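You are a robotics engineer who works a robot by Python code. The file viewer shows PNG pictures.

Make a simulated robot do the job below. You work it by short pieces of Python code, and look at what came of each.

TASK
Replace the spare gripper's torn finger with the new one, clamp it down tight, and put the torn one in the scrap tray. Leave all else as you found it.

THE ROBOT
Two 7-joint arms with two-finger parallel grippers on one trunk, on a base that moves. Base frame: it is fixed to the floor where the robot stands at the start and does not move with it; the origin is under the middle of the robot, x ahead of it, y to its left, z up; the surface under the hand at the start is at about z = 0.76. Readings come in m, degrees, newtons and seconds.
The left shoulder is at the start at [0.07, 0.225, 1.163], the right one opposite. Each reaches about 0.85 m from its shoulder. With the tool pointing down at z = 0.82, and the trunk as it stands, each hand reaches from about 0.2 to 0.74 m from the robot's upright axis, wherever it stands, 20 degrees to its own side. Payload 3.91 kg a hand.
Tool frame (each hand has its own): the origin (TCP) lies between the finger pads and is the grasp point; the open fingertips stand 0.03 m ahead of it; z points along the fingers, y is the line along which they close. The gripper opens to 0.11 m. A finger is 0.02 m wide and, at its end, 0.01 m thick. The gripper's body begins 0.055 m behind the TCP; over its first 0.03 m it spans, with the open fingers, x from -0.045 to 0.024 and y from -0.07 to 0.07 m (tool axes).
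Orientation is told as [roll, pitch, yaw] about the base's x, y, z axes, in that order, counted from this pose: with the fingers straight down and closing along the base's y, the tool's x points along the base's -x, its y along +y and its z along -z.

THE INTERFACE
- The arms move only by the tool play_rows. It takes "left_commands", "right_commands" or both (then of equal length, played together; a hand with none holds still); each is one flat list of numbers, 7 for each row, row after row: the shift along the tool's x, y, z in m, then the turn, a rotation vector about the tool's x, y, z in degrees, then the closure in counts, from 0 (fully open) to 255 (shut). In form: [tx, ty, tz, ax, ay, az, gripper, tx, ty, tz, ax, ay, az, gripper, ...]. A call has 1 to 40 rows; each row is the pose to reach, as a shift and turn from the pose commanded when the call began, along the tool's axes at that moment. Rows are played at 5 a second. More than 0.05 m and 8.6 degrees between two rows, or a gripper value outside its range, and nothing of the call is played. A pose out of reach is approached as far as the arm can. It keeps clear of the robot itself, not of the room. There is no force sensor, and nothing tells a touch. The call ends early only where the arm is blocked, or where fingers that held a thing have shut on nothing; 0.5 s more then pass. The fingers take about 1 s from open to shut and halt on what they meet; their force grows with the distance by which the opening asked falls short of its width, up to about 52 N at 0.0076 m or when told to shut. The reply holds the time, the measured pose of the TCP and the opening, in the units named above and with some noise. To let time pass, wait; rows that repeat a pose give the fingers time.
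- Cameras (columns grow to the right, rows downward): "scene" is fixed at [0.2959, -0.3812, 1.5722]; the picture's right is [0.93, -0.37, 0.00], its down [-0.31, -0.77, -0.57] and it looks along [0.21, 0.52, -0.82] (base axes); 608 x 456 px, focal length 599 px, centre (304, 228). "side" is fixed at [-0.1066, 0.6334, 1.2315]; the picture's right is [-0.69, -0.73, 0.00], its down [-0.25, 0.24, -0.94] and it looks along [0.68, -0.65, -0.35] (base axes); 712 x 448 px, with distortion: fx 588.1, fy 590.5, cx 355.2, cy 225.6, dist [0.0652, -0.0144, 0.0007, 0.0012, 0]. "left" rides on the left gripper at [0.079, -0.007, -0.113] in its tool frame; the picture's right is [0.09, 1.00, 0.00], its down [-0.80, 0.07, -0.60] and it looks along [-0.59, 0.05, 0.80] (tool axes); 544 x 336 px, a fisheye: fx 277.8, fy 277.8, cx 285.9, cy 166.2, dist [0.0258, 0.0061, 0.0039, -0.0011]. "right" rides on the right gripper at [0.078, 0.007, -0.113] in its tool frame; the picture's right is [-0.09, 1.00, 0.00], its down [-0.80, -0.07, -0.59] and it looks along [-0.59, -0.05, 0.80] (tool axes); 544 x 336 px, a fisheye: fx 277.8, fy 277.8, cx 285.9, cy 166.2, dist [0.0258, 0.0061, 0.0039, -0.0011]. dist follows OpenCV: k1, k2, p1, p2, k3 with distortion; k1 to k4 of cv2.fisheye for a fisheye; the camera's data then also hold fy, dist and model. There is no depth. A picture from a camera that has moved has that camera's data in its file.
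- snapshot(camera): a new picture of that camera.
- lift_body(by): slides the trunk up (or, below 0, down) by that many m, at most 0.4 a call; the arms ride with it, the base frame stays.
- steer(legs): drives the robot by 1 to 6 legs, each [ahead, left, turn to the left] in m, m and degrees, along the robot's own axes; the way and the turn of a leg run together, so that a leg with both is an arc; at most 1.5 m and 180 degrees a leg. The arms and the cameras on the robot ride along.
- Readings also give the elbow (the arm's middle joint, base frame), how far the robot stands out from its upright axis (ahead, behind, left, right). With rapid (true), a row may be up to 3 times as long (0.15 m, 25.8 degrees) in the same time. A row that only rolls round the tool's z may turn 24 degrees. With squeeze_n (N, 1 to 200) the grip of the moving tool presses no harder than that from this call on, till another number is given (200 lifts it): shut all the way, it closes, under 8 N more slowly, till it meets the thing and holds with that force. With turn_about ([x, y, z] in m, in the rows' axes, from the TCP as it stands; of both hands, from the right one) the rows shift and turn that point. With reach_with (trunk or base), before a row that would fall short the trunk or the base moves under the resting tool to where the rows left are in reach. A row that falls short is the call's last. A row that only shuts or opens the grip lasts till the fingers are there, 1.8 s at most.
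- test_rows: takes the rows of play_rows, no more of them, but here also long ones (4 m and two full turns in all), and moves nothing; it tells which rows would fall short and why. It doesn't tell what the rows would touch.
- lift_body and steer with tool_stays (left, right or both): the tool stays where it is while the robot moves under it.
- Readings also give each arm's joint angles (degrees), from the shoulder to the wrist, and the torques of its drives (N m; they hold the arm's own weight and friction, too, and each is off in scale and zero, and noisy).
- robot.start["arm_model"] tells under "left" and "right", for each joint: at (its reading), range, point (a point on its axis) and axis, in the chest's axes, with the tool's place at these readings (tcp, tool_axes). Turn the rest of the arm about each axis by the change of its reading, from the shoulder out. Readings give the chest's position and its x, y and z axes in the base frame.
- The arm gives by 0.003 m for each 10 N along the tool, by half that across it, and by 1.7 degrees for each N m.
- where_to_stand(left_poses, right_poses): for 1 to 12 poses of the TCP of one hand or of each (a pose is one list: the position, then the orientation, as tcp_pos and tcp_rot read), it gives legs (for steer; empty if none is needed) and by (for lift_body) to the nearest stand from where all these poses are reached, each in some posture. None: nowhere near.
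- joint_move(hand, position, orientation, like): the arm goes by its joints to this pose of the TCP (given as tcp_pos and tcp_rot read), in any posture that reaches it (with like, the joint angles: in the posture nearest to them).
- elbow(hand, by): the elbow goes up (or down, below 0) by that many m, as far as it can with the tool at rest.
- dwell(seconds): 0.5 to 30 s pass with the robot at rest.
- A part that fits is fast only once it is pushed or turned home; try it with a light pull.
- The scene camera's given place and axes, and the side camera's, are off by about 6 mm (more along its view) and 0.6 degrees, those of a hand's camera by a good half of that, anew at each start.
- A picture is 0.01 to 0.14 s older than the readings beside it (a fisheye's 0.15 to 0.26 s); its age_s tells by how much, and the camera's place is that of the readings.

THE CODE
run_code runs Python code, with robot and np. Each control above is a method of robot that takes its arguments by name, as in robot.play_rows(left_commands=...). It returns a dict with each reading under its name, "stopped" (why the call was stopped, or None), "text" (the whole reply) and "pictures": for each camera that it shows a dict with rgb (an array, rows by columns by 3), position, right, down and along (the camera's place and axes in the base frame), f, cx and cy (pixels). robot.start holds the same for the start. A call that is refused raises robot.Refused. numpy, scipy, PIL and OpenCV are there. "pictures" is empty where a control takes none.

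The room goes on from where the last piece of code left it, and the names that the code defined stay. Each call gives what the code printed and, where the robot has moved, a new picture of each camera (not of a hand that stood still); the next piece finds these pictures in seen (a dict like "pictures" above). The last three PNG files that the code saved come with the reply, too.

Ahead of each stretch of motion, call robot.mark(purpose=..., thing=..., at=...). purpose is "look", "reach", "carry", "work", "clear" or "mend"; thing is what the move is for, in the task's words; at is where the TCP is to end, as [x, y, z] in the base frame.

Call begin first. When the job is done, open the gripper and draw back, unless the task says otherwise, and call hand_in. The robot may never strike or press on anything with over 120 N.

Request:
begin()

```text
The code runs in /workdir/runs/start0.
t: 0.0
left_tcp_pos: [0.3493, 0.3753, 1.1191]
left_tcp_rot: [-0.1, 0.0, 0.0]
left_gripper_width: 0.11
left_joint angles: [9.8, 134.4, 8.1, 118.8, -81.6, 47.1, 121.8]
left_joint torques: [7.84, 11.19, 3.95, -4.84, -0.1, -0.15, 0.15]
left_elbow: [0.0542, 0.4359, 1.3766]
right_tcp_pos: [0.4437, -0.0136, 1.1182]
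right_tcp_rot: [0.0, 0.0, 0.0]
right_gripper_width: 0.1098
right_joint angles: [158.2, 3.1, -134.8, 99.6, -38.3, 61.1, -172.2]
right_joint torques: [10.95, 5.3, 1.52, -7.08, -0.08, 0.16, 0.02]
right_elbow: [0.1937, -0.2293, 1.4366]
trunk travel left (down, up): [-0.658, 0.282]
robot x, y, heading: [-0.0017, 0.0004, -0.2]
stands out: [0.488, 0.265, 0.519, 0.293]
chest position: [0.003, 0.0011, 1.1622]
chest axes: [[1.0, 0.0, -0.0029], [0.0, 1.0, -0.0016], [0.0029, 0.0016, 1.0]]
at 0 s; pictures: scene, right, left, side
```

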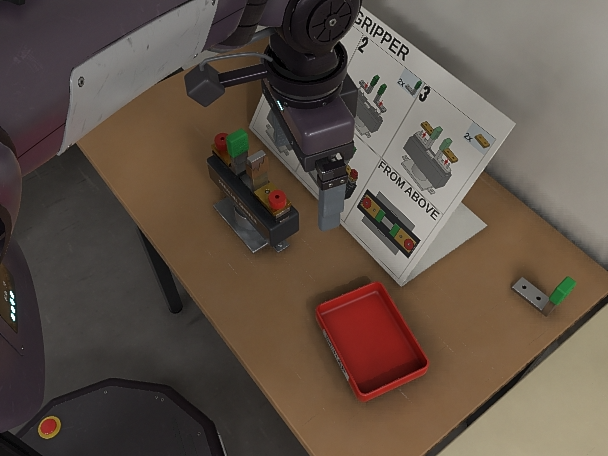

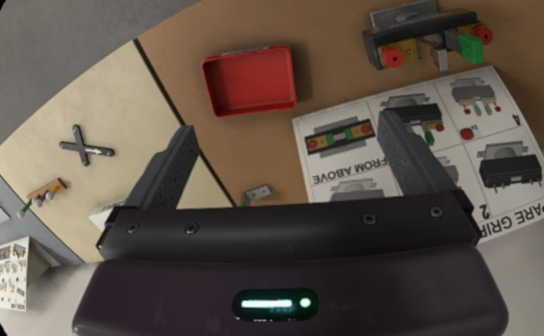

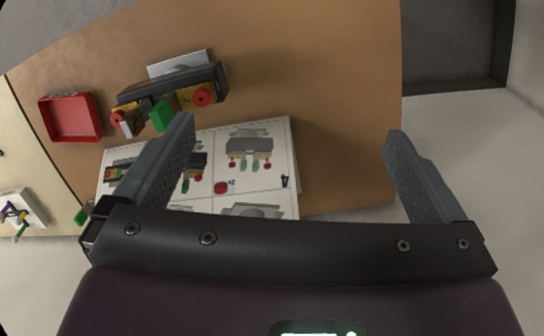

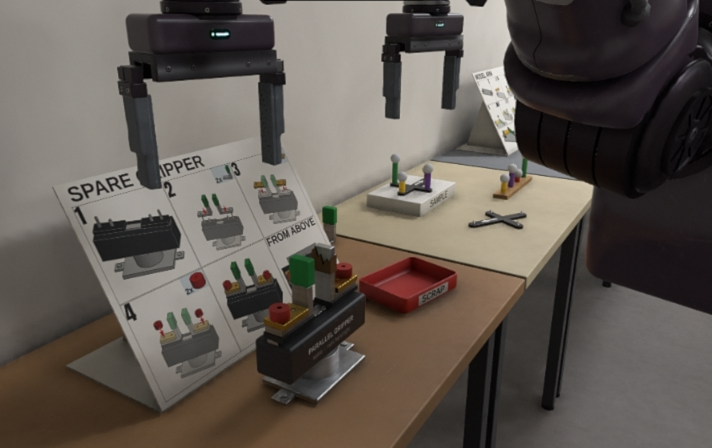

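```python
from PIL import Image
import cv2
print(robot.start.keys())
P=robot.start['pictures']
for k,v in P.items():
    print(k,{a:b for a,b in v.items() if a!='rgb'})
def crop(p,box,s,name):
    im=Image.fromarray(np.asarray(p['rgb']).astype(np.uint8)).crop(box)
    im=im.resize((im.width*s,im.height*s),Image.BICUBIC); im.save(name)
crop(P['scene'],(190,110,330,270),6,'a.png')
crop(P['side'],(40,130,380,420),4,'b.png')
crop(P['scene'],(330,20,600,330),4,'c.png')
print(robot.start['arm_model'])
```

```text
dict_keys(['stopped', 'text', 't', 'left_tcp_pos', 'left_tcp_rot', 'left_gripper_width', 'left_joint angles', 'left_joint torques', 'left_elbow', 'right_tcp_pos', 'right_tcp_rot', 'right_gripper_width', 'right_joint angles', 'right_joint torques', 'right_elbow', 'trunk travel left (down, up)', 'robot x, y, heading', 'stands out', 'chest position', 'chest axes', 'pictures', 'arm_model'])
scene {'position': array([ 0.2959, -0.3812,  1.5722]), 'right': array([ 0.9274, -0.3741,  0.    ]), 'down': array([-0.3087, -0.7651, -0.5652]), 'along': array([ 0.2115,  0.5241, -0.825 ]), 'f': 599.3, 'cx': 304.0, 'cy': 228.0, 'age_s': 0.074}
right {'position': array([ 0.3657, -0.0058,  1.2306]), 'right': array([ 8.740e-02,  9.961e-01, -4.000e-04]), 'down': array([ 0.8016, -0.07  ,  0.5938]), 'along': array([ 0.5915, -0.0522, -0.8047]), 'f': 277.8, 'cx': 285.9, 'cy': 166.2, 'fy': 277.8, 'dist': array([ 0.0258,  0.0061,  0.0039, -0.0011]), 'model': 'fisheye', 'age_s': 0.165}
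left {'position': array([0.271 , 0.3671, 1.2322]), 'right': array([-0.0884,  0.9961, -0.0019]), 'down': array([0.8029, 0.0723, 0.5918]), 'along': array([ 0.5895,  0.0508, -0.8062]), 'f': 277.8, 'cx': 285.9, 'cy': 166.2, 'fy': 277.8, 'dist': array([ 0.0258,  0.0061,  0.0039, -0.0011]), 'model': 'fisheye', 'age_s': 0.237}
side {'position': array([-0.1066,  0.6334,  1.2315]), 'right': array([-0.6885, -0.7252,  0.    ]), 'down': array([-0.2511,  0.2384, -0.9382]), 'along': array([ 0.6804, -0.6459, -0.3462]), 'f': 588.1, 'cx': 355.2, 'cy': 225.6, 'fy': 590.5, 'dist': array([ 0.0652, -0.0144,  0.0007,  0.0012,  0.    ]), 'model': 'radial', 'age_s': 0.065}
{'left': {'at': [9.76, 134.4, 8.09, 118.77, -81.63, 47.05, 121.75], 'range': [[-66.0, 170.0], [-23.0, 147.0], [-147.0, 147.0], [2.0, 144.0], [-84.0, 84.0], [-115.0, 115.0], [-172.0, 172.0]], 'point': [[0.0666, 0.1532, 0.0006], [0.0666, 0.2232, 0.0007], [0.0558, 0.2874, 0.0629], [0.0496, 0.4352, 0.2132], [0.3126, 0.3242, 0.2006], [0.3417, 0.371, 0.1497], [0.342, 0.3711, 0.0947]], 'axis': [[0.0, -1.0, -0.0016], [0.985, -0.0003, 0.1724], [0.1206, -0.7134, -0.6903], [0.2605, 0.6937, -0.6715], [-0.3553, -0.5778, -0.7348], [-0.8503, 0.5264, -0.0028], [-0.0046, -0.002, 1.0]], 'slides': [False, False, False, False, False, False, False], 'tcp': [0.3426, 0.3714, -0.0403], 'tool_axes': [[-1.0, 0.0001, -0.0046], [0.0001, 1.0, 0.002], [0.0046, 0.002, -1.0]]}, 'right': {'at': [158.21, 3.06, -134.81, 99.57, -38.28, 61.12, -172.19], 'range': [[-66.0, 170.0], [-23.0, 147.0], [-147.0, 147.0], [2.0, 144.0], [-84.0, 84.0], [-115.0, 115.0], [-172.0, 172.0]], 'point': [[0.0666, -0.1568, 0.0001], [0.0666, -0.2268, 0.0], [0.0998, -0.2318, 0.0836], [0.1904, -0.2291, 0.274], [0.3705, -0.026, 0.1848], [0.4357, -0.017, 0.1489], [0.436, -0.0169, 0.0939]],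 'axis': [[0.0, -1.0, -0.0016], [0.9296, 0.0006, -0.3686], [0.368, -0.0548, 0.9282], [-0.6457, 0.7032, 0.2975], [0.4742, 0.0639, 0.8781], [-0.1361, 0.9907, 0.0014], [0.0049, 0.0021, -1.0]], 'slides': [False, False, False, False, False, False, False], 'tcp': [0.4367, -0.0166, -0.0411], 'tool_axes': [[-1.0, -0.0001, -0.0049], [-0.0001, 1.0, 0.0021], [0.0049, 0.0021, -1.0]]}}
at 0 s; pictures: a.png, b.png, c.png
```

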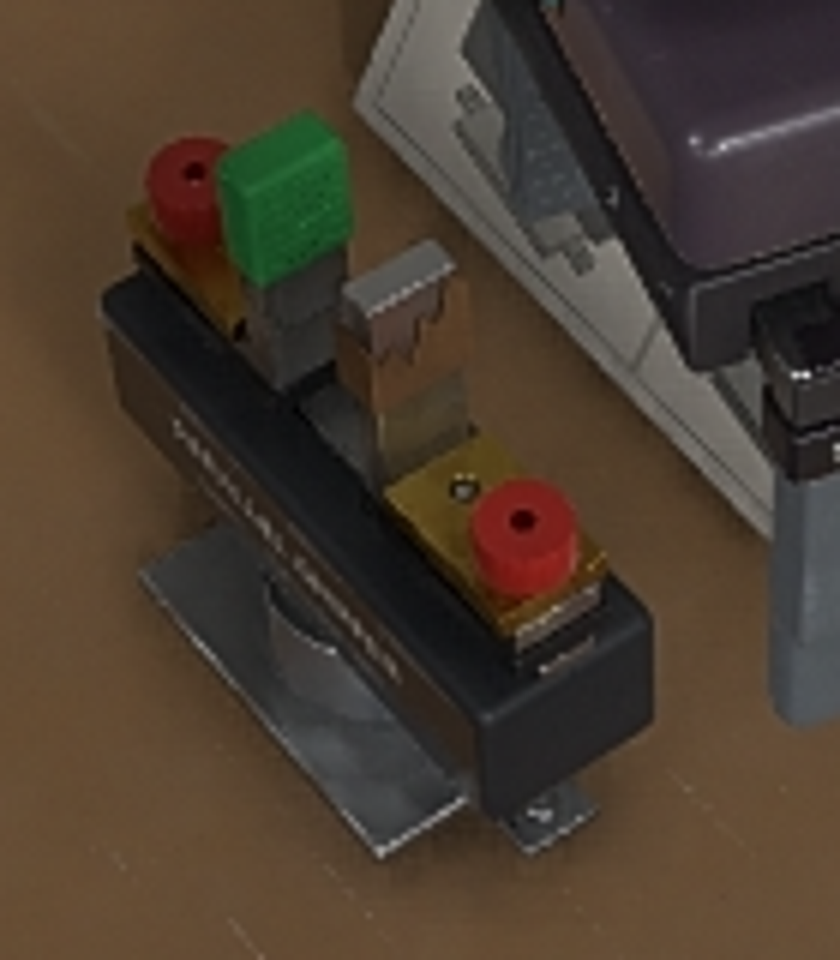

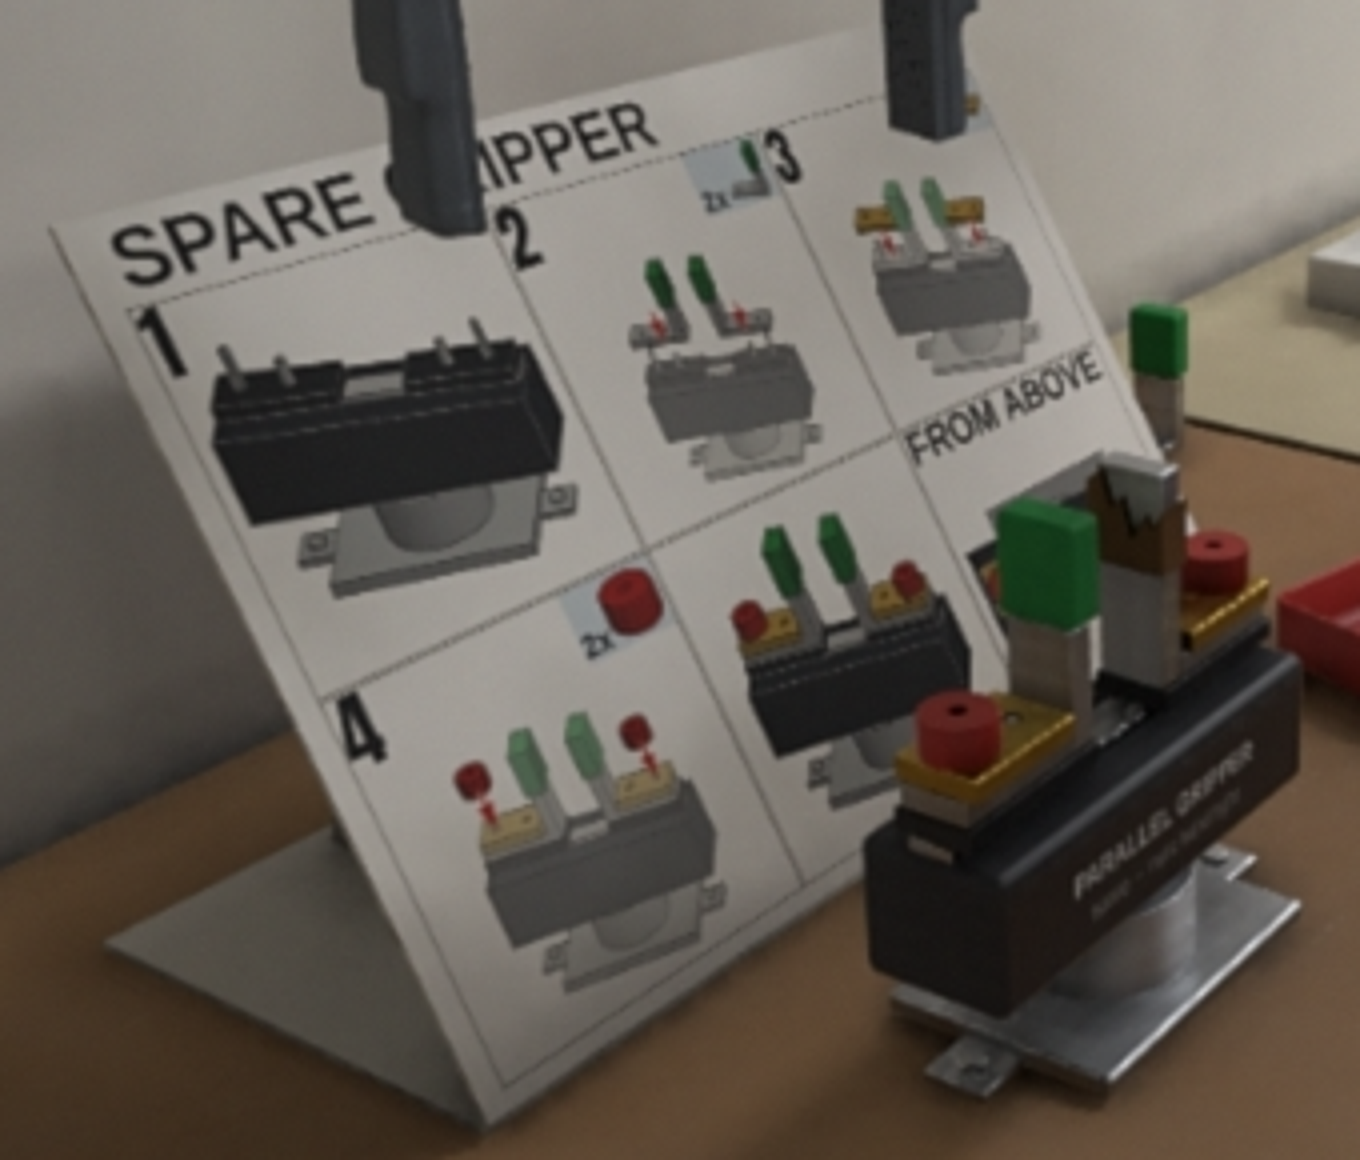

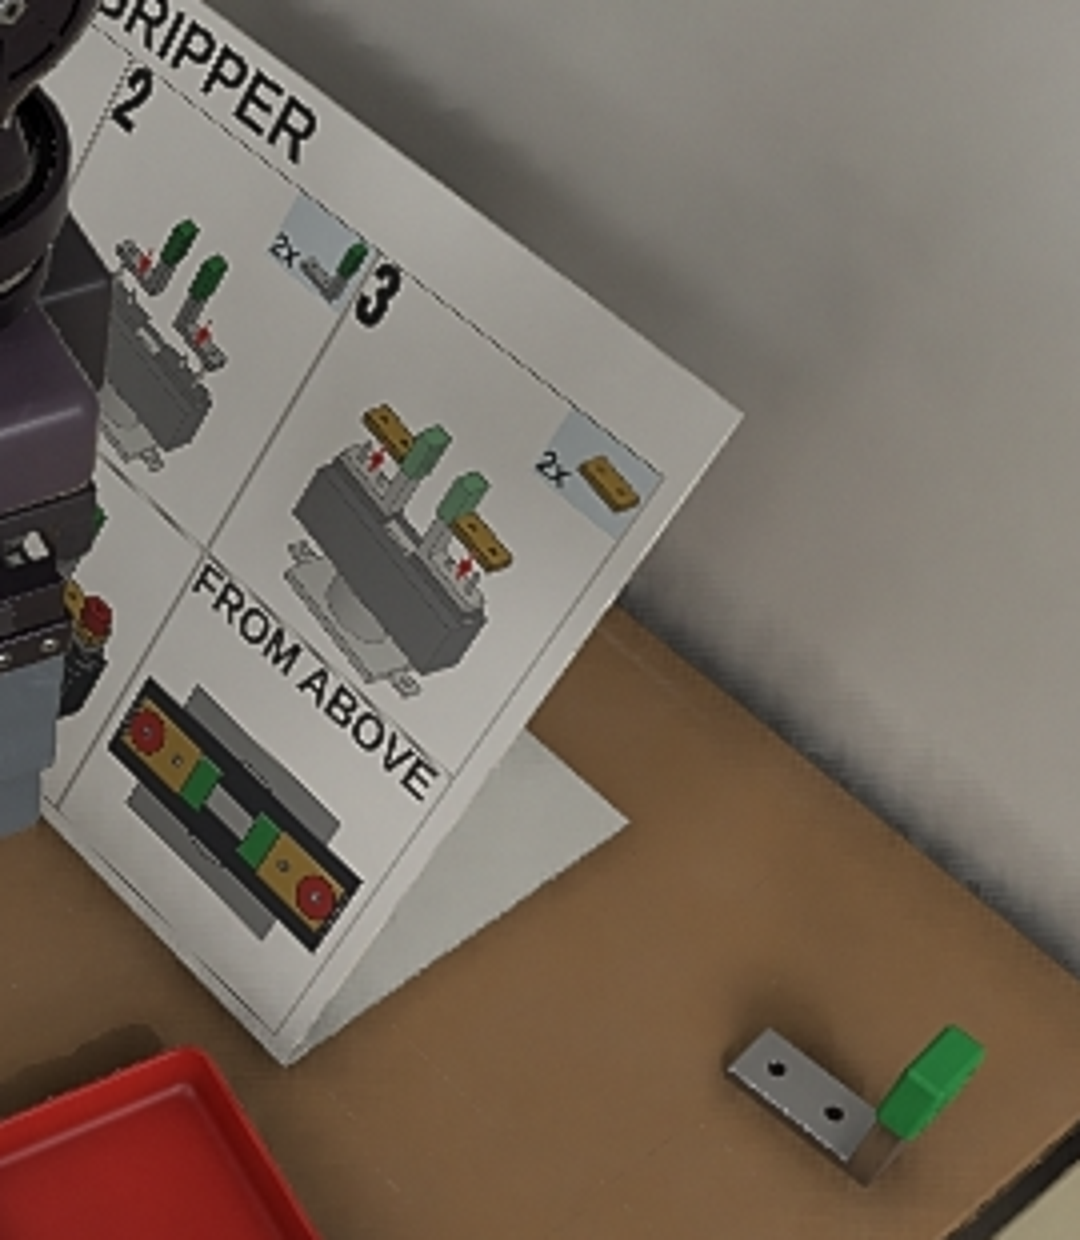

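```python
def snap(cam,n=1):
    ims=[];
    for i in range(n):
        r=robot.snapshot(camera=cam); p=r['pictures'][cam]; ims.append(np.asarray(p['rgb']).astype(float))
    p=dict(p); p['rgb']=np.clip(np.mean(ims,0),0,255); return p
S={c:snap(c,6) for c in ['scene','side','left','right']}
def crop(p,box,s,name,gain=1.0,grid=0,pts=None,gamma=1.0):
    a=np.clip(255*(np.asarray(p['rgb']).astype(float)/255)**gamma*gain,0,255).astype(np.uint8)
    x0,y0,x1,y1=box
    im=cv2.resize(a[y0:y1,x0:x1],None,fx=s,fy=s,interpolation=cv2.INTER_CUBIC)
    im=np.ascontiguousarray(im)
    if grid:
        for x in range((x0//grid+1)*grid,x1,grid):
            X=int((x-x0+.5)*s); cv2.line(im,(X,0),(X,8),(255,255,0),1); cv2.putText(im,str(x),(X-12,20),0,.4,(255,255,0))
            for y in range((y0//grid+1)*grid,y1,grid):
                cv2.circle(im,(X,int((y-y0+.5)*s)),1,(0,255,255),-1)
        for y in range((y0//grid+1)*grid,y1,grid):
            Y=int((y-y0+.5)*s); cv2.putText(im,str(y),(0,Y+4),0,.4,(255,255,0))
    if pts is not None:
        for q in pts:
            cv2.drawMarker(im,(int((q[0]-x0+.5)*s),int((q[1]-y0+.5)*s)),(255,0,255),cv2.MARKER_CROSS,9,1)
    Image.fromarray(im).save(name)
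crop(S['side'],(245,230,385,410),7,'a.png',gamma=.7,grid=10)
crop(S['scene'],(200,120,310,260),8,'b.png',gamma=.7,grid=10)
crop(S['right'],(350,0,510,90),8,'c.png',gamma=.7,grid=10)
```

```text
at 0 s; pictures: a.png, b.png, c.png
```

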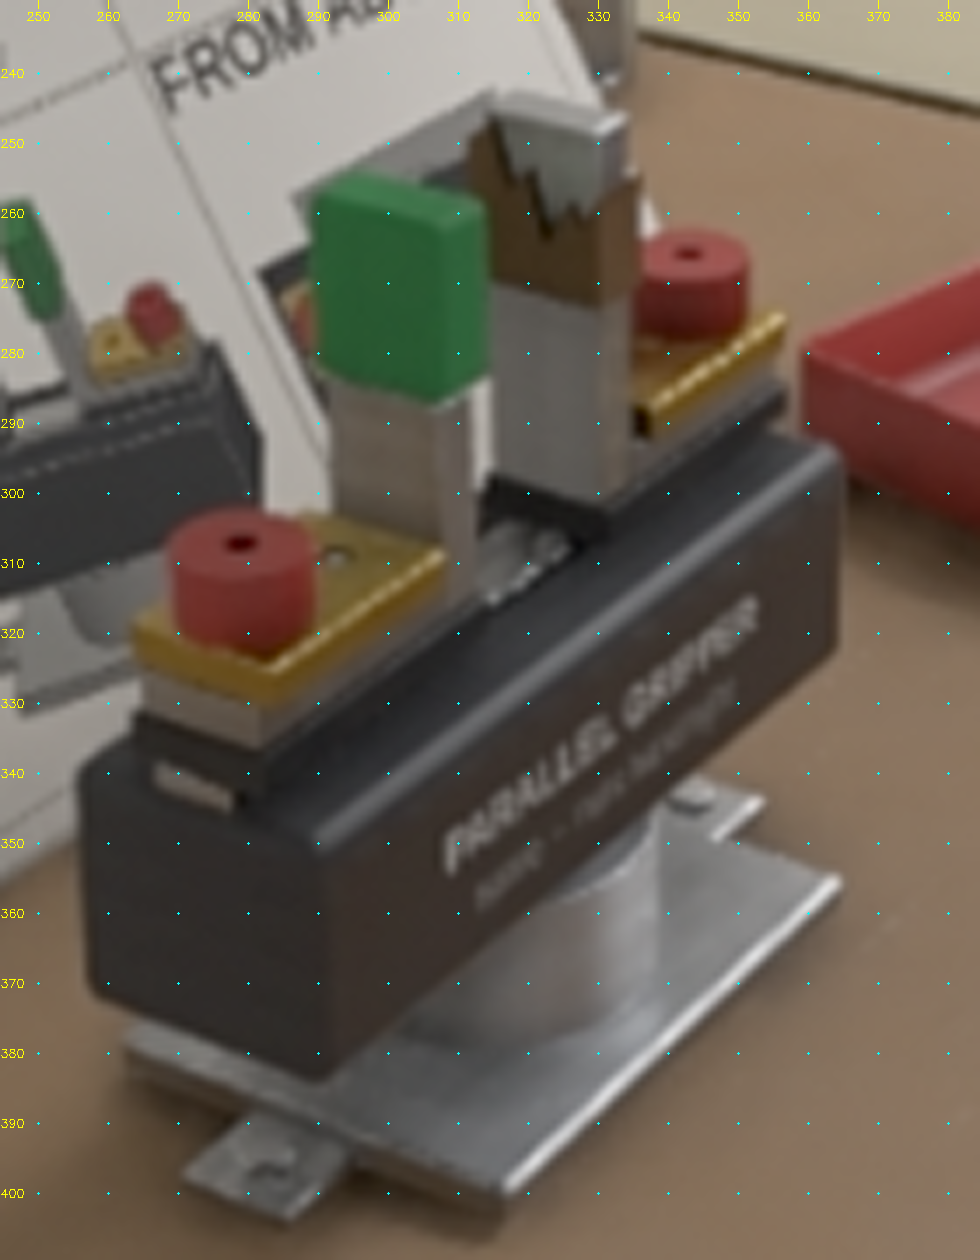

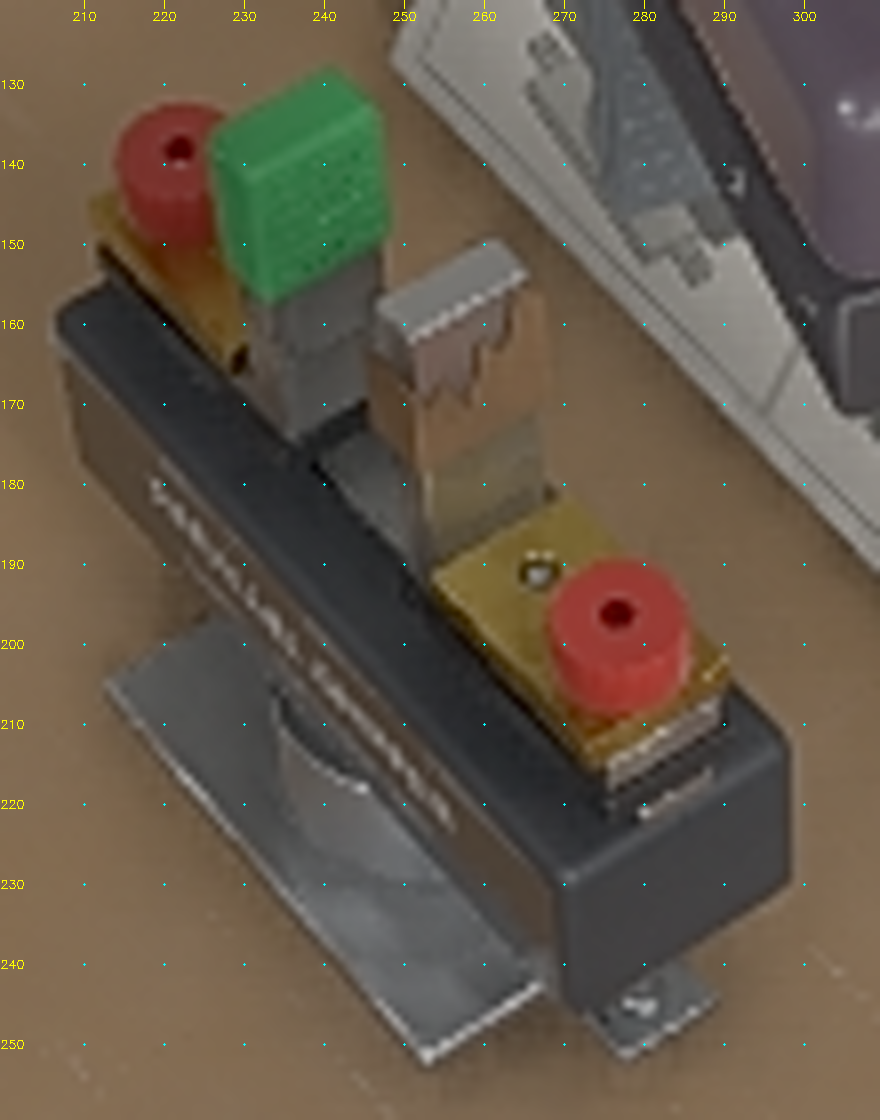

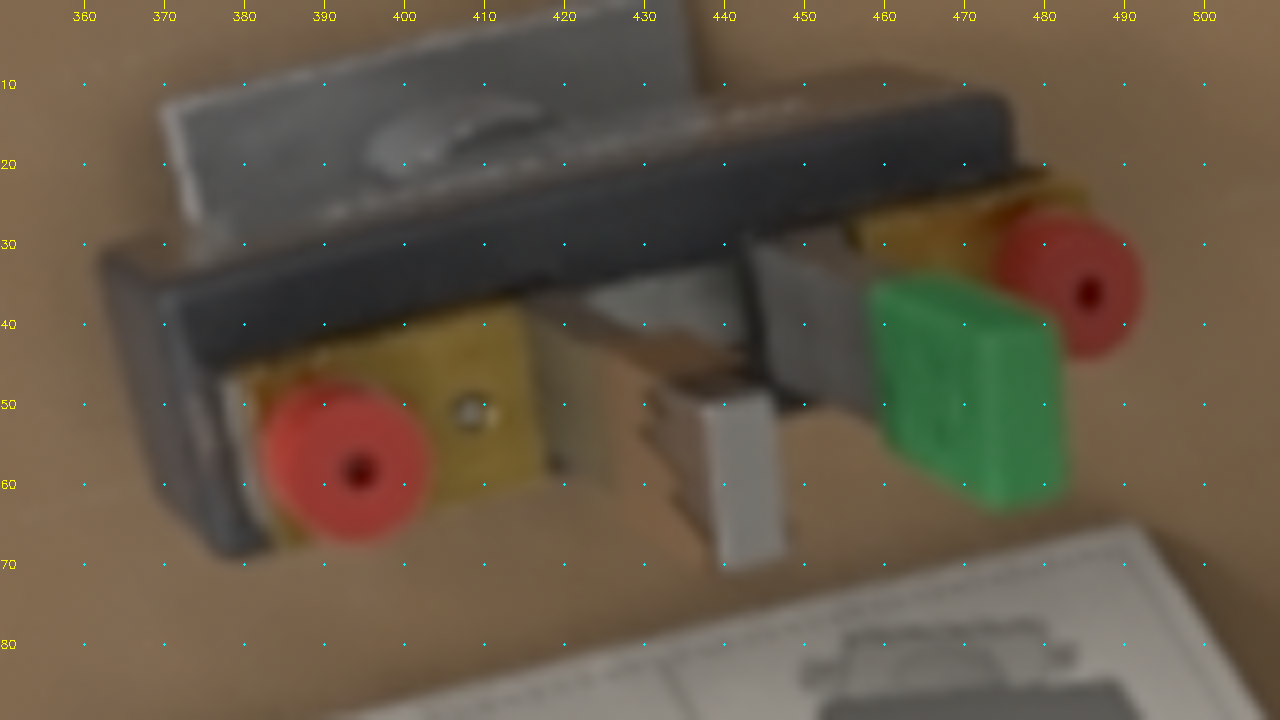

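```python
crop(S['left'],(100,40,240,145),8,'a.png',gamma=.7,grid=10)
crop(S['scene'],(500,265,590,325),12,'b.png',gamma=.7,grid=10)
crop(S['right'],(225,170,290,215),14,'c.png',gamma=.7,grid=10)
```

```text
at 0 s; pictures: a.png, b.png, c.png
```

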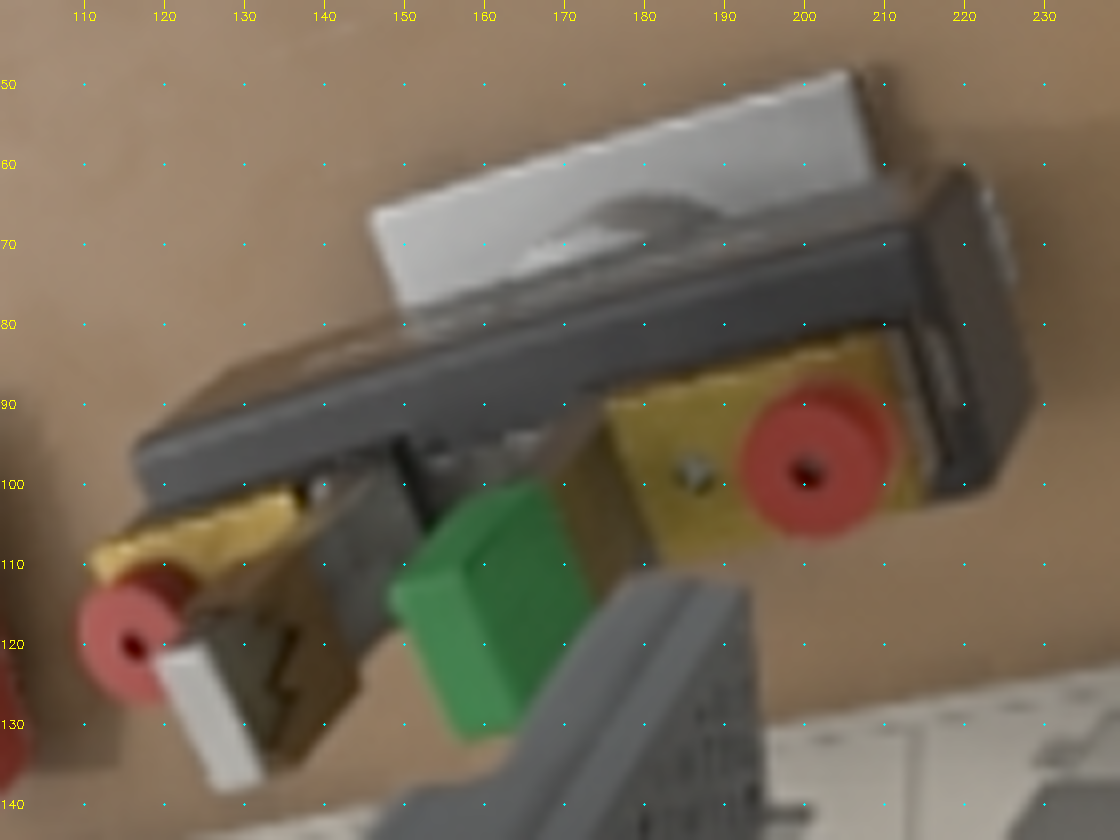

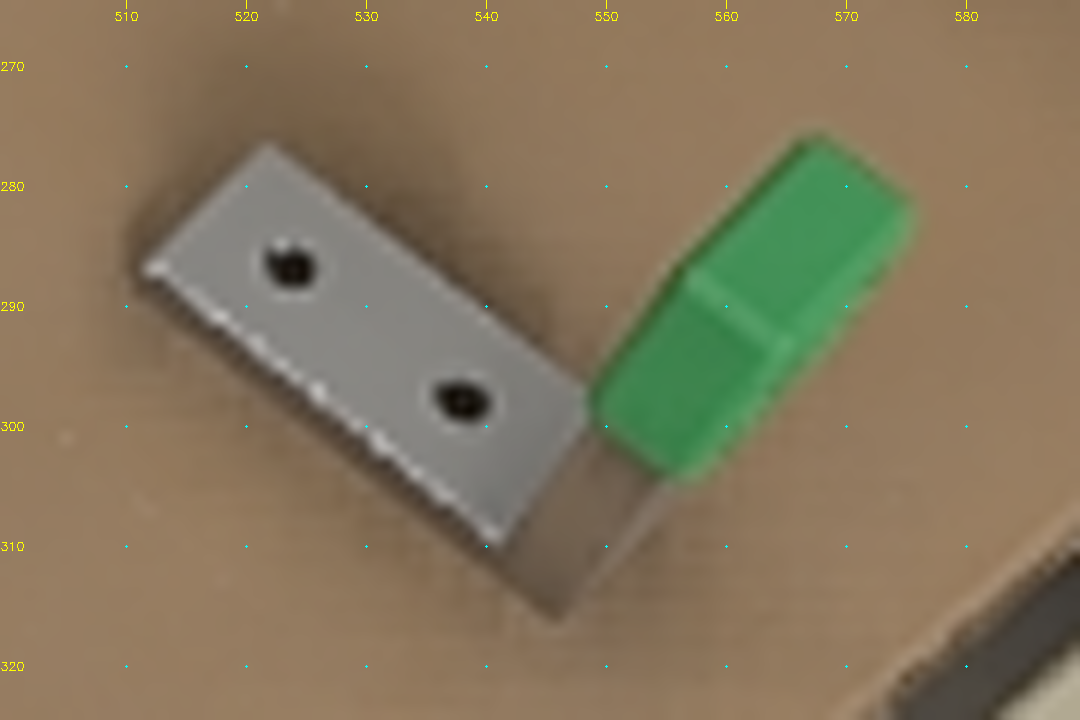

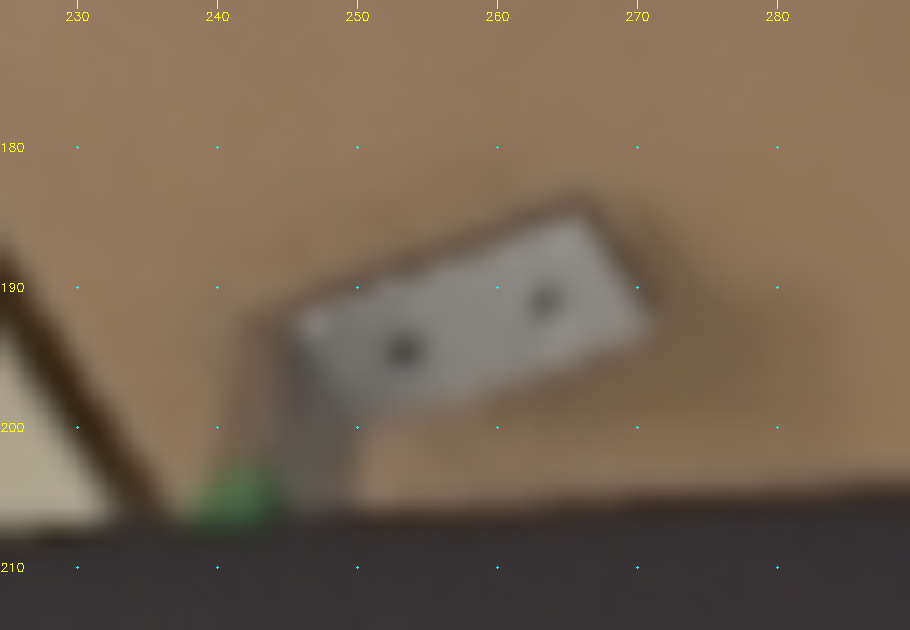

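```python
from scipy.spatial.transform import Rotation as Rot
from scipy.optimize import least_squares
np.set_printoptions(precision=4,suppress=True,linewidth=150)
def KD(p):
    K=np.array([[p['f'],0,p['cx']],[0,p.get('fy',p['f']),p['cy']],[0,0,1.]])
    return K,np.array(p.get('dist',np.zeros(5)),float)
def Rc(p):
    M=np.array([p['right'],p['down'],p['along']],float); u,s,vt=np.linalg.svd(M); return u@vt
def projc(p,Xc):
    K,D=KD(p); Xc=np.atleast_2d(Xc)
    if p.get('model')=='fisheye':
        r=np.hypot(Xc[:,0],Xc[:,1]); th=np.arctan2(r,Xc[:,2]); td=th*(1+D[0]*th**2+D[1]*th**4+D[2]*th**6+D[3]*th**8)
        xy=Xc[:,:2]/np.maximum(r,1e-12)[:,None]*td[:,None]
        return xy*[K[0,0],K[1,1]]+K[:2,2]-.5
    return cv2.projectPoints(Xc.astype(float),np.zeros(3),np.zeros(3),K,D)[0][:,0]-.5
def proj(p,X):
    X=np.atleast_2d(X); return projc(p,(X-p['position'])@Rc(p).T)
def ray(p,uv):
    K,D=KD(p); q=np.array([[uv]],float)+.5
    xy=(cv2.fisheye.undistortPoints(q,K,D) if p.get('model')=='fisheye' else cv2.undistortPoints(q,K,D))[0,0]
    d=Rc(p).T@np.array([xy[0],xy[1],1]); return d/np.linalg.norm(d)
def onz(p,uv,z):
    d=ray(p,uv); return p['position']+d*(z-p['position'][2])/d[2]
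def tri(obs):
    A=np.zeros((3,3));b=np.zeros(3)
    for p,uv in obs:
        d=ray(p,uv);M=np.eye(3)-np.outer(d,d);A+=M;b+=M@p['position']
    X=np.linalg.solve(A,b)
    return X,[np.round(proj(p,X)[0]-uv,1).tolist() for p,uv in obs]
OBS={
'nutR':dict(scene=(276.6,196),side=(343,265.8),right=(394.5,58.5),left=(116.2,120.3)),
'nutL':dict(scene=(222,138),side=(279,307.2),right=(485.6,36.1),left=(200.3,98.6)),
'pinR':dict(scene=(266.8,191),right=(408.4,51)),
'pinL':dict(side=(292.8,308.8),left=(186.4,98.6)),
'tornTop':dict(scene=(256,155.8),side=(324.3,245.6),right=(442.4,59.6),left=(125.7,129.2)),
'baseFR':dict(scene=(252.8,251.8),side=(364.5,355.5),right=(370,12.6),left=(145.8,66.2)),
'baseFL':dict(scene=(212.6,204.6),side=(316.8,399.8),left=(205.5,48.6)),
'greenTop':dict(scene=(236.6,134.5),side=(302,258),right=(477.5,51.5),left=(157,121.5)),
'h1':dict(scene=(523.7,286.8),right=(263.4,191)),
'h2':dict(scene=(538,297.9),right=(253.3,194.6)),
'plRFR':dict(scene=(273.5,213.3),side=(356.5,274.5),right=(379.6,45.6),left=(110.5,109.5)),
'plRFL':dict(scene=(253.6,191),side=(337.5,288),right=(414.5,37.5),left=(136,102)),
}
for k,o in OBS.items():
    print(k,*tri([(S[c],uv) for c,uv in o.items()]))
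    if 'left' in o and 'right' in o: print('    hands only',*tri([(S[c],o[c]) for c in ['left','right']]))
```

```text
nutR [0.4574 0.1222 0.8893] [[0.1, -2.6], [-0.7, 0.1], [-2.9, -0.9], [0.0, -0.8]]
    hands only [0.4571 0.1246 0.8933] [[0.1, 0.3], [-0.1, -0.3]]
nutL [0.4197 0.2616 0.8882] [[0.3, -3.2], [-0.5, 1.5], [-2.0, -1.0], [-1.4, -0.4]]
    hands only [0.4201 0.264  0.8897] [[0.1, 0.4], [-0.1, -0.4]]
pinR [0.4565 0.163  0.8481] [[1.0, -0.6], [-0.1, -1.2]]
pinL [0.4249 0.2381 0.8771] [[-1.2, 0.1], [-0.9, -0.6]]
tornTop [0.4451 0.1663 0.9355] [[0.3, -2.9], [-0.6, 0.6], [-2.6, -0.9], [-0.7, -1.0]]
    hands only [0.4454 0.1685 0.9378] [[0.0, 0.0], [-0.0, -0.0]]
baseFR [0.4115 0.1232 0.7645] [[-0.5, -2.4], [-0.4, 0.5], [-2.7, -0.6], [0.2, 0.0]]
    hands only [0.4108 0.1259 0.7702] [[0.1, 0.6], [-0.2, -0.6]]
baseFL [0.3804 0.2365 0.7624] [[0.2, -1.4], [0.6, 2.1], [-1.3, 0.4]]
greenTop [0.4322 0.2151 0.9357] [[-0.0, -2.9], [-1.1, 1.1], [-2.4, -1.0], [-1.5, -0.7]]
    hands only [0.4326 0.2178 0.9371] [[0.0, 0.2], [-0.1, -0.2]]
h1 [ 0.7795 -0.093   0.7574] [[0.4, -0.5], [-0.2, -0.4]]
h2 [ 0.7883 -0.1178  0.7579] [[0.3, -0.4], [-0.2, -0.3]]
plRFR [0.4455 0.1059 0.8745] [[-0.3, -2.9], [-0.1, 0.2], [-3.0, 0.4], [0.3, -1.3]]
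    hands only [0.4444 0.1085 0.8797] [[-0.1, -0.4], [0.1, 0.5]]
plRFL [0.4326 0.155  0.8744] [[-0.1, -2.8], [-0.7, 0.4], [-2.8, -0.3], [-0.2, -1.1]]
    hands only [0.4323 0.1574 0.8784] [[-0.0, -0.1], [0.0, 0.1]]
at 0 s; pictures: none, as the robot has not moved
```

```python
R0=np.diag([-1.,1,-1])
def Rt(rot): return Rot.from_euler('xyz',rot,degrees=True).as_matrix()@R0
st=robot.start
pl=np.array(st['left_tcp_pos']);Rl=Rt(st['left_tcp_rot'])
pts=[pl+Rl@np.array([x,s*y,z]) for s in(1,-1) for x in(-.01,.01) for y in(.055,.065,.075) for z in(.03,0,-.03,-.055)]
crop(S['side'],(105,0,300,200),6,'a.png',gamma=.6,grid=10,pts=proj(S['side'],pts))
crop(S['scene'],(170,20,380,240),5,'b.png',gamma=.6,grid=10)
crop(S['right'],(0,0,544,336),2,'c.png',gamma=.6,grid=20)
for n,uv in dict(tab1=(76,145),tab2=(309,455),tab3=(425,455),tab4=(607,293),tab5=(607,270),tab6=(485,171),bd1=(401,286),bd2=(248.5,126),bd3=(487,225)).items(): print(n,onz(S['scene'],uv,.755))
for uv in [(316,308),(379,281),(429,366),(360,399)]: print('tray',onz(S['scene'],uv,.785))
print('board top R',tri([(S['scene'],(516,123)),(S['side'],(272,134))]))
print('tray FR', tri([(S['scene'],(361,397)),(S['right'],(203,60))]),tri([(S['scene'],(316,309)),(S['right'],(290,46))]))
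```

```text
tab1 [0.1886 0.4625 0.755 ]
tab2 [ 0.3767 -0.2002  0.755 ]
tab3 [ 0.5178 -0.2571  0.755 ]
tab4 [ 0.8925 -0.1499  0.755 ]
tab5 [ 0.9186 -0.1163  0.755 ]
tab6 [0.8481 0.1302 0.755 ]
bd1 [ 0.6043 -0.0204  0.755 ]
bd2 [0.4961 0.3898 0.755 ]
bd3 [0.7893 0.0288 0.755 ]
tray [ 0.4613 -0.0199  0.785 ]
tray [ 0.5663 -0.0137  0.785 ]
tray [ 0.5713 -0.1596  0.785 ]
tray [ 0.4639 -0.1659  0.785 ]
board top R (array([0.7513, 0.0211, 1.0178]), [[0.5, -1.3], [0.7, 0.7]])
tray FR (array([ 0.4706, -0.1581,  0.7638]), [[-0.2, 0.1], [0.0, 0.1]]) (array([ 0.4667, -0.007 ,  0.7535]), [[-0.3, 0.2], [0.0, 0.3]])
at 0 s; pictures: a.png, b.png, c.png
```

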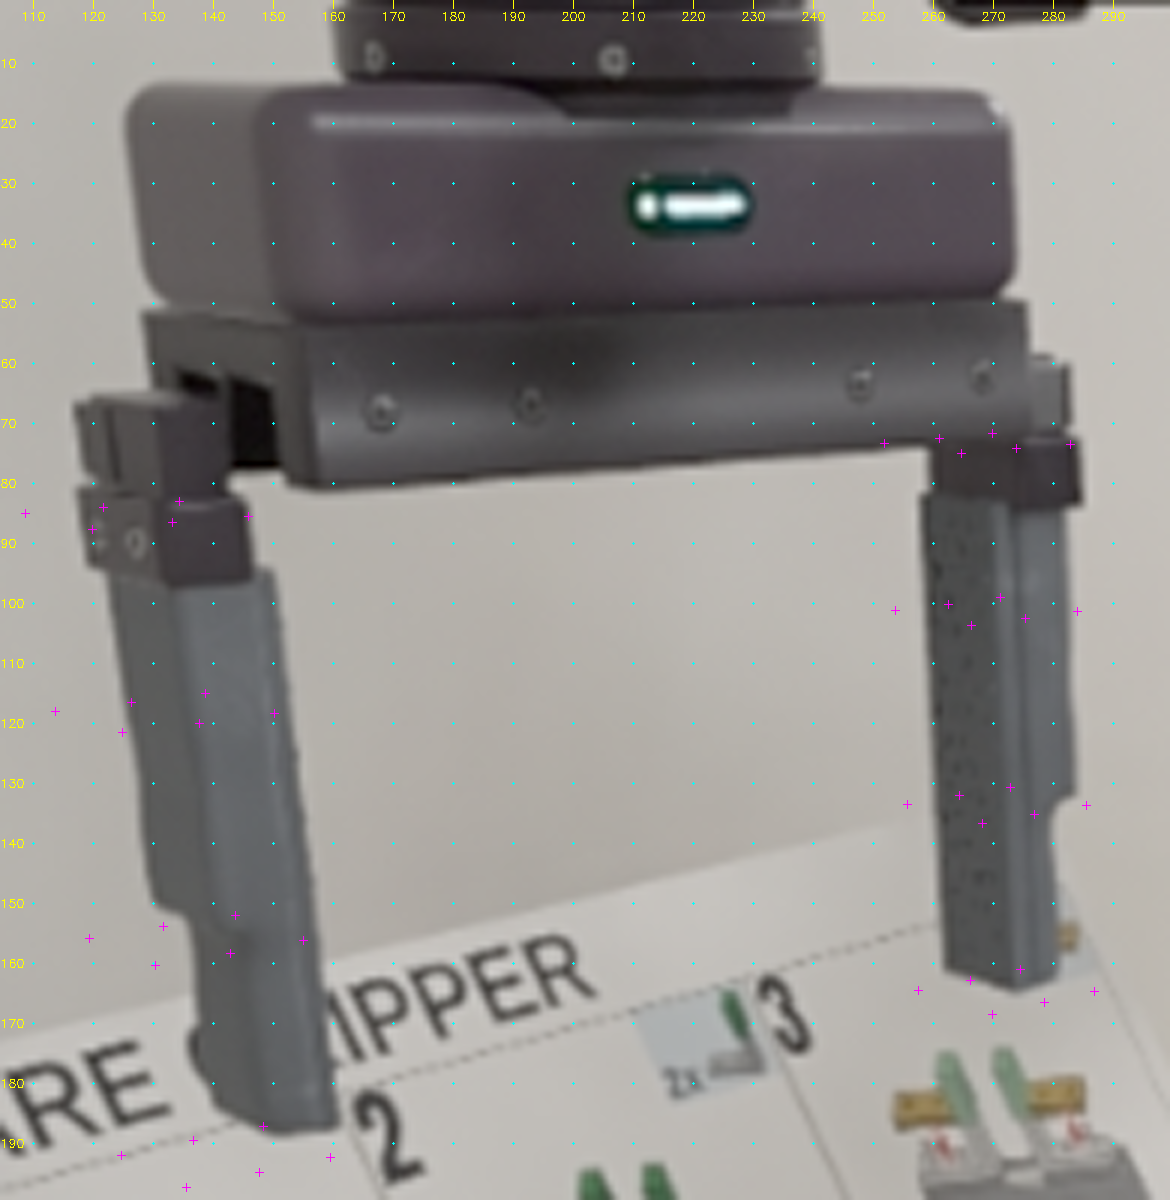

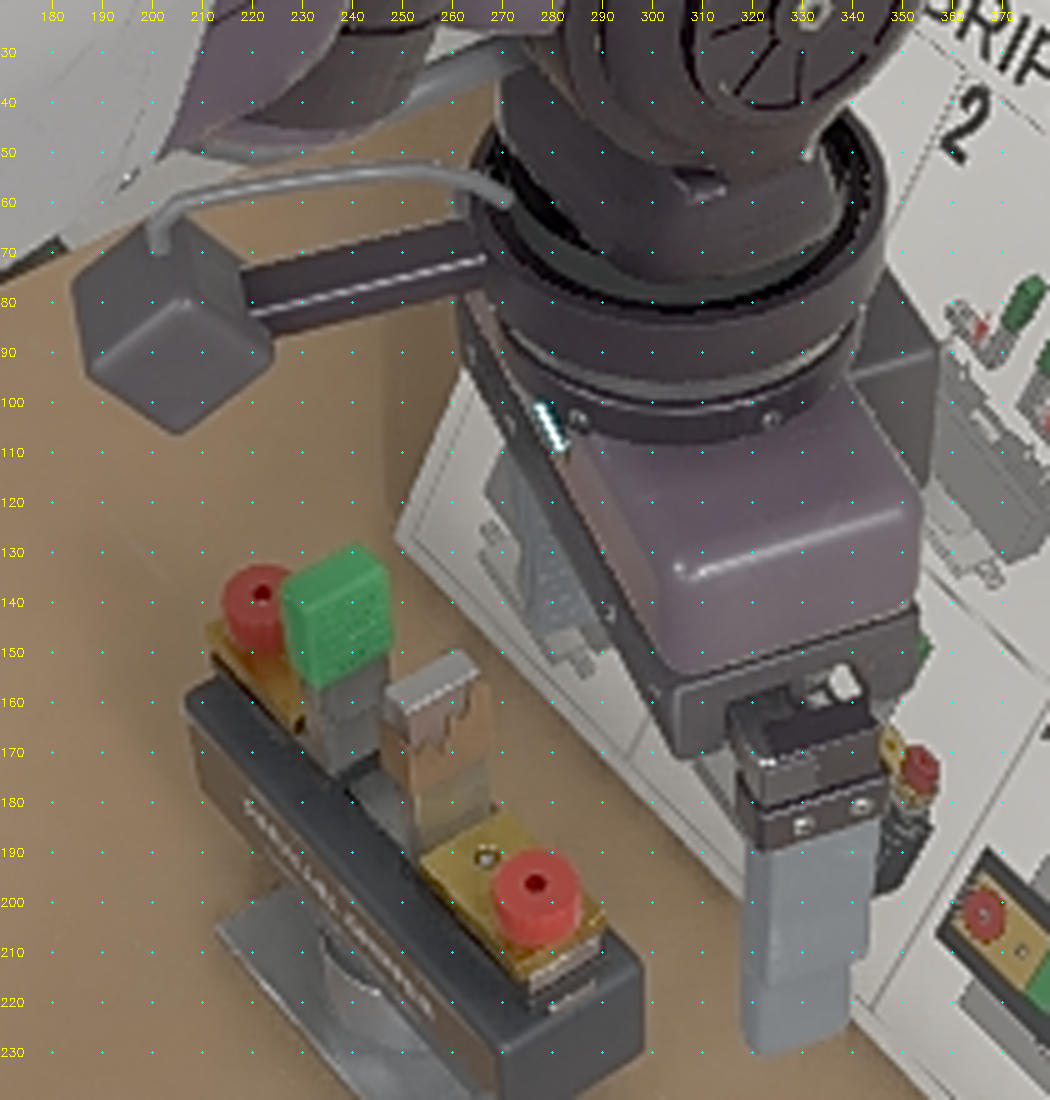

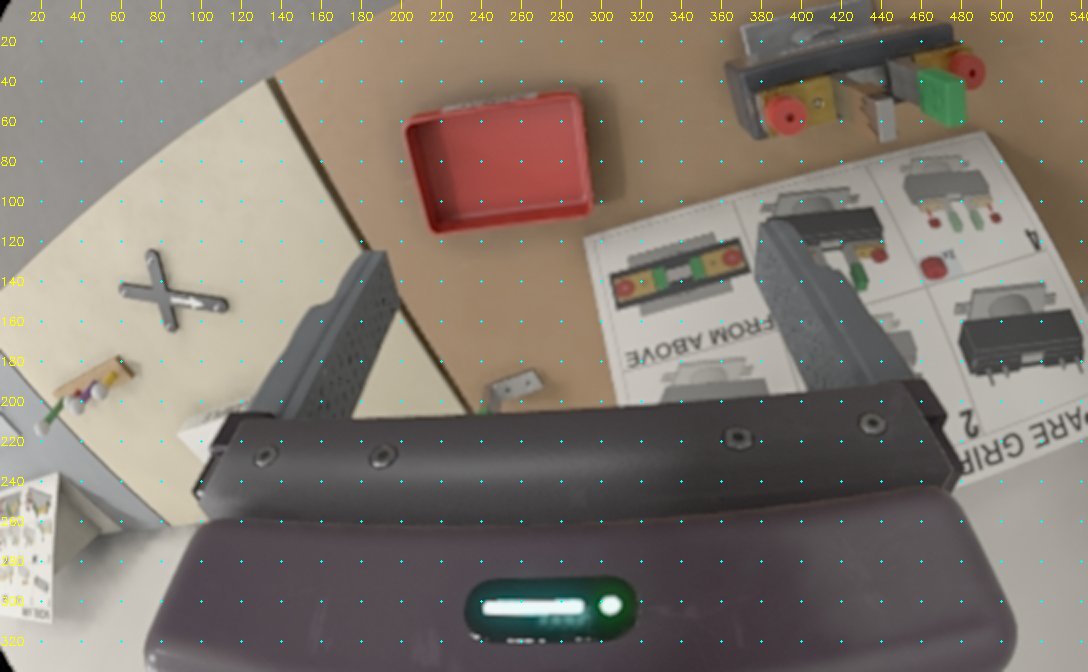

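```python
rp=[[.457,.123,.907,0,0,15],[.457,.123,.907,0,0,-165],[.445,.167,1.0,0,0,15],[.52,-.09,.86,0,0,0],[.795,-.137,.84,0,0,19],[.795,-.137,.92,0,0,19]]
lp=[[.455,.135,.90,0,0,-75]]
r=robot.where_to_stand(right_poses=rp,left_poses=lp);print(r['text'])
r=robot.where_to_stand(right_poses=rp);print(r['text'])
print('leg',onz(S['scene'],(176,309),0.0))
for z in(.15,.2,.25,.3):
    print(z,[onz(S['scene'],uv,z)[:2] for uv in [(110,378),(170,387),(214,413),(232,455),(55,398),(20,430)]])
crop(S['scene'],(0,0,330,456),3,'a.png',gamma=.55,grid=20)
crop(S['side'],(400,0,712,448),3,'b.png',gamma=.55,grid=20)
for uv in [(590,270),(592,200)]:
    d=ray(S['side'],uv); print([S['side']['position']+d*(y-S['side']['position'][1])/d[1] for y in(.1,0,-.1)])
```

```text
legs: [[0.15, 0.0, 0.0], [0.0, 0.0, 15.0]]
by: 0.0
legs: [[0.15, 0.0, 0.0], [0.0, 0.0, 15.0]]
by: 0.0
leg [0.2474 0.4899 0.    ]
0.15 [array([0.0525, 0.2848]), array([0.1832, 0.2076]), array([0.2638, 0.1069]), array([ 0.2735, -0.0004]), array([-0.0805,  0.2847]), array([-0.1682,  0.2384])]
0.2 [array([0.0611, 0.2614]), array([0.1872, 0.1869]), array([0.2649, 0.0897]), array([ 0.2743, -0.0138]), array([-0.0673,  0.2613]), array([-0.1519,  0.2166])]
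0.25 [array([0.0696, 0.238 ]), array([0.1912, 0.1662]), array([0.2661, 0.0726]), array([ 0.2751, -0.0272]), array([-0.054 ,  0.2379]), array([-0.1356,  0.1948])]
0.3 [array([0.0782, 0.2145]), array([0.1951, 0.1455]), array([0.2672, 0.0554]), array([ 0.2759, -0.0406]), array([-0.0408,  0.2145]), array([-0.1192,  0.173 ])]
[array([0.1204, 0.1   , 0.9886]), array([0.1629, 0.    , 0.943 ]), array([ 0.2055, -0.1   ,  0.8975])]
[array([0.1283, 0.1   , 1.0585]), array([0.1724, 0.    , 1.026 ]), array([ 0.2164, -0.1   ,  0.9936])]
at 0 s; pictures: scene, side, a.png, b.png
```

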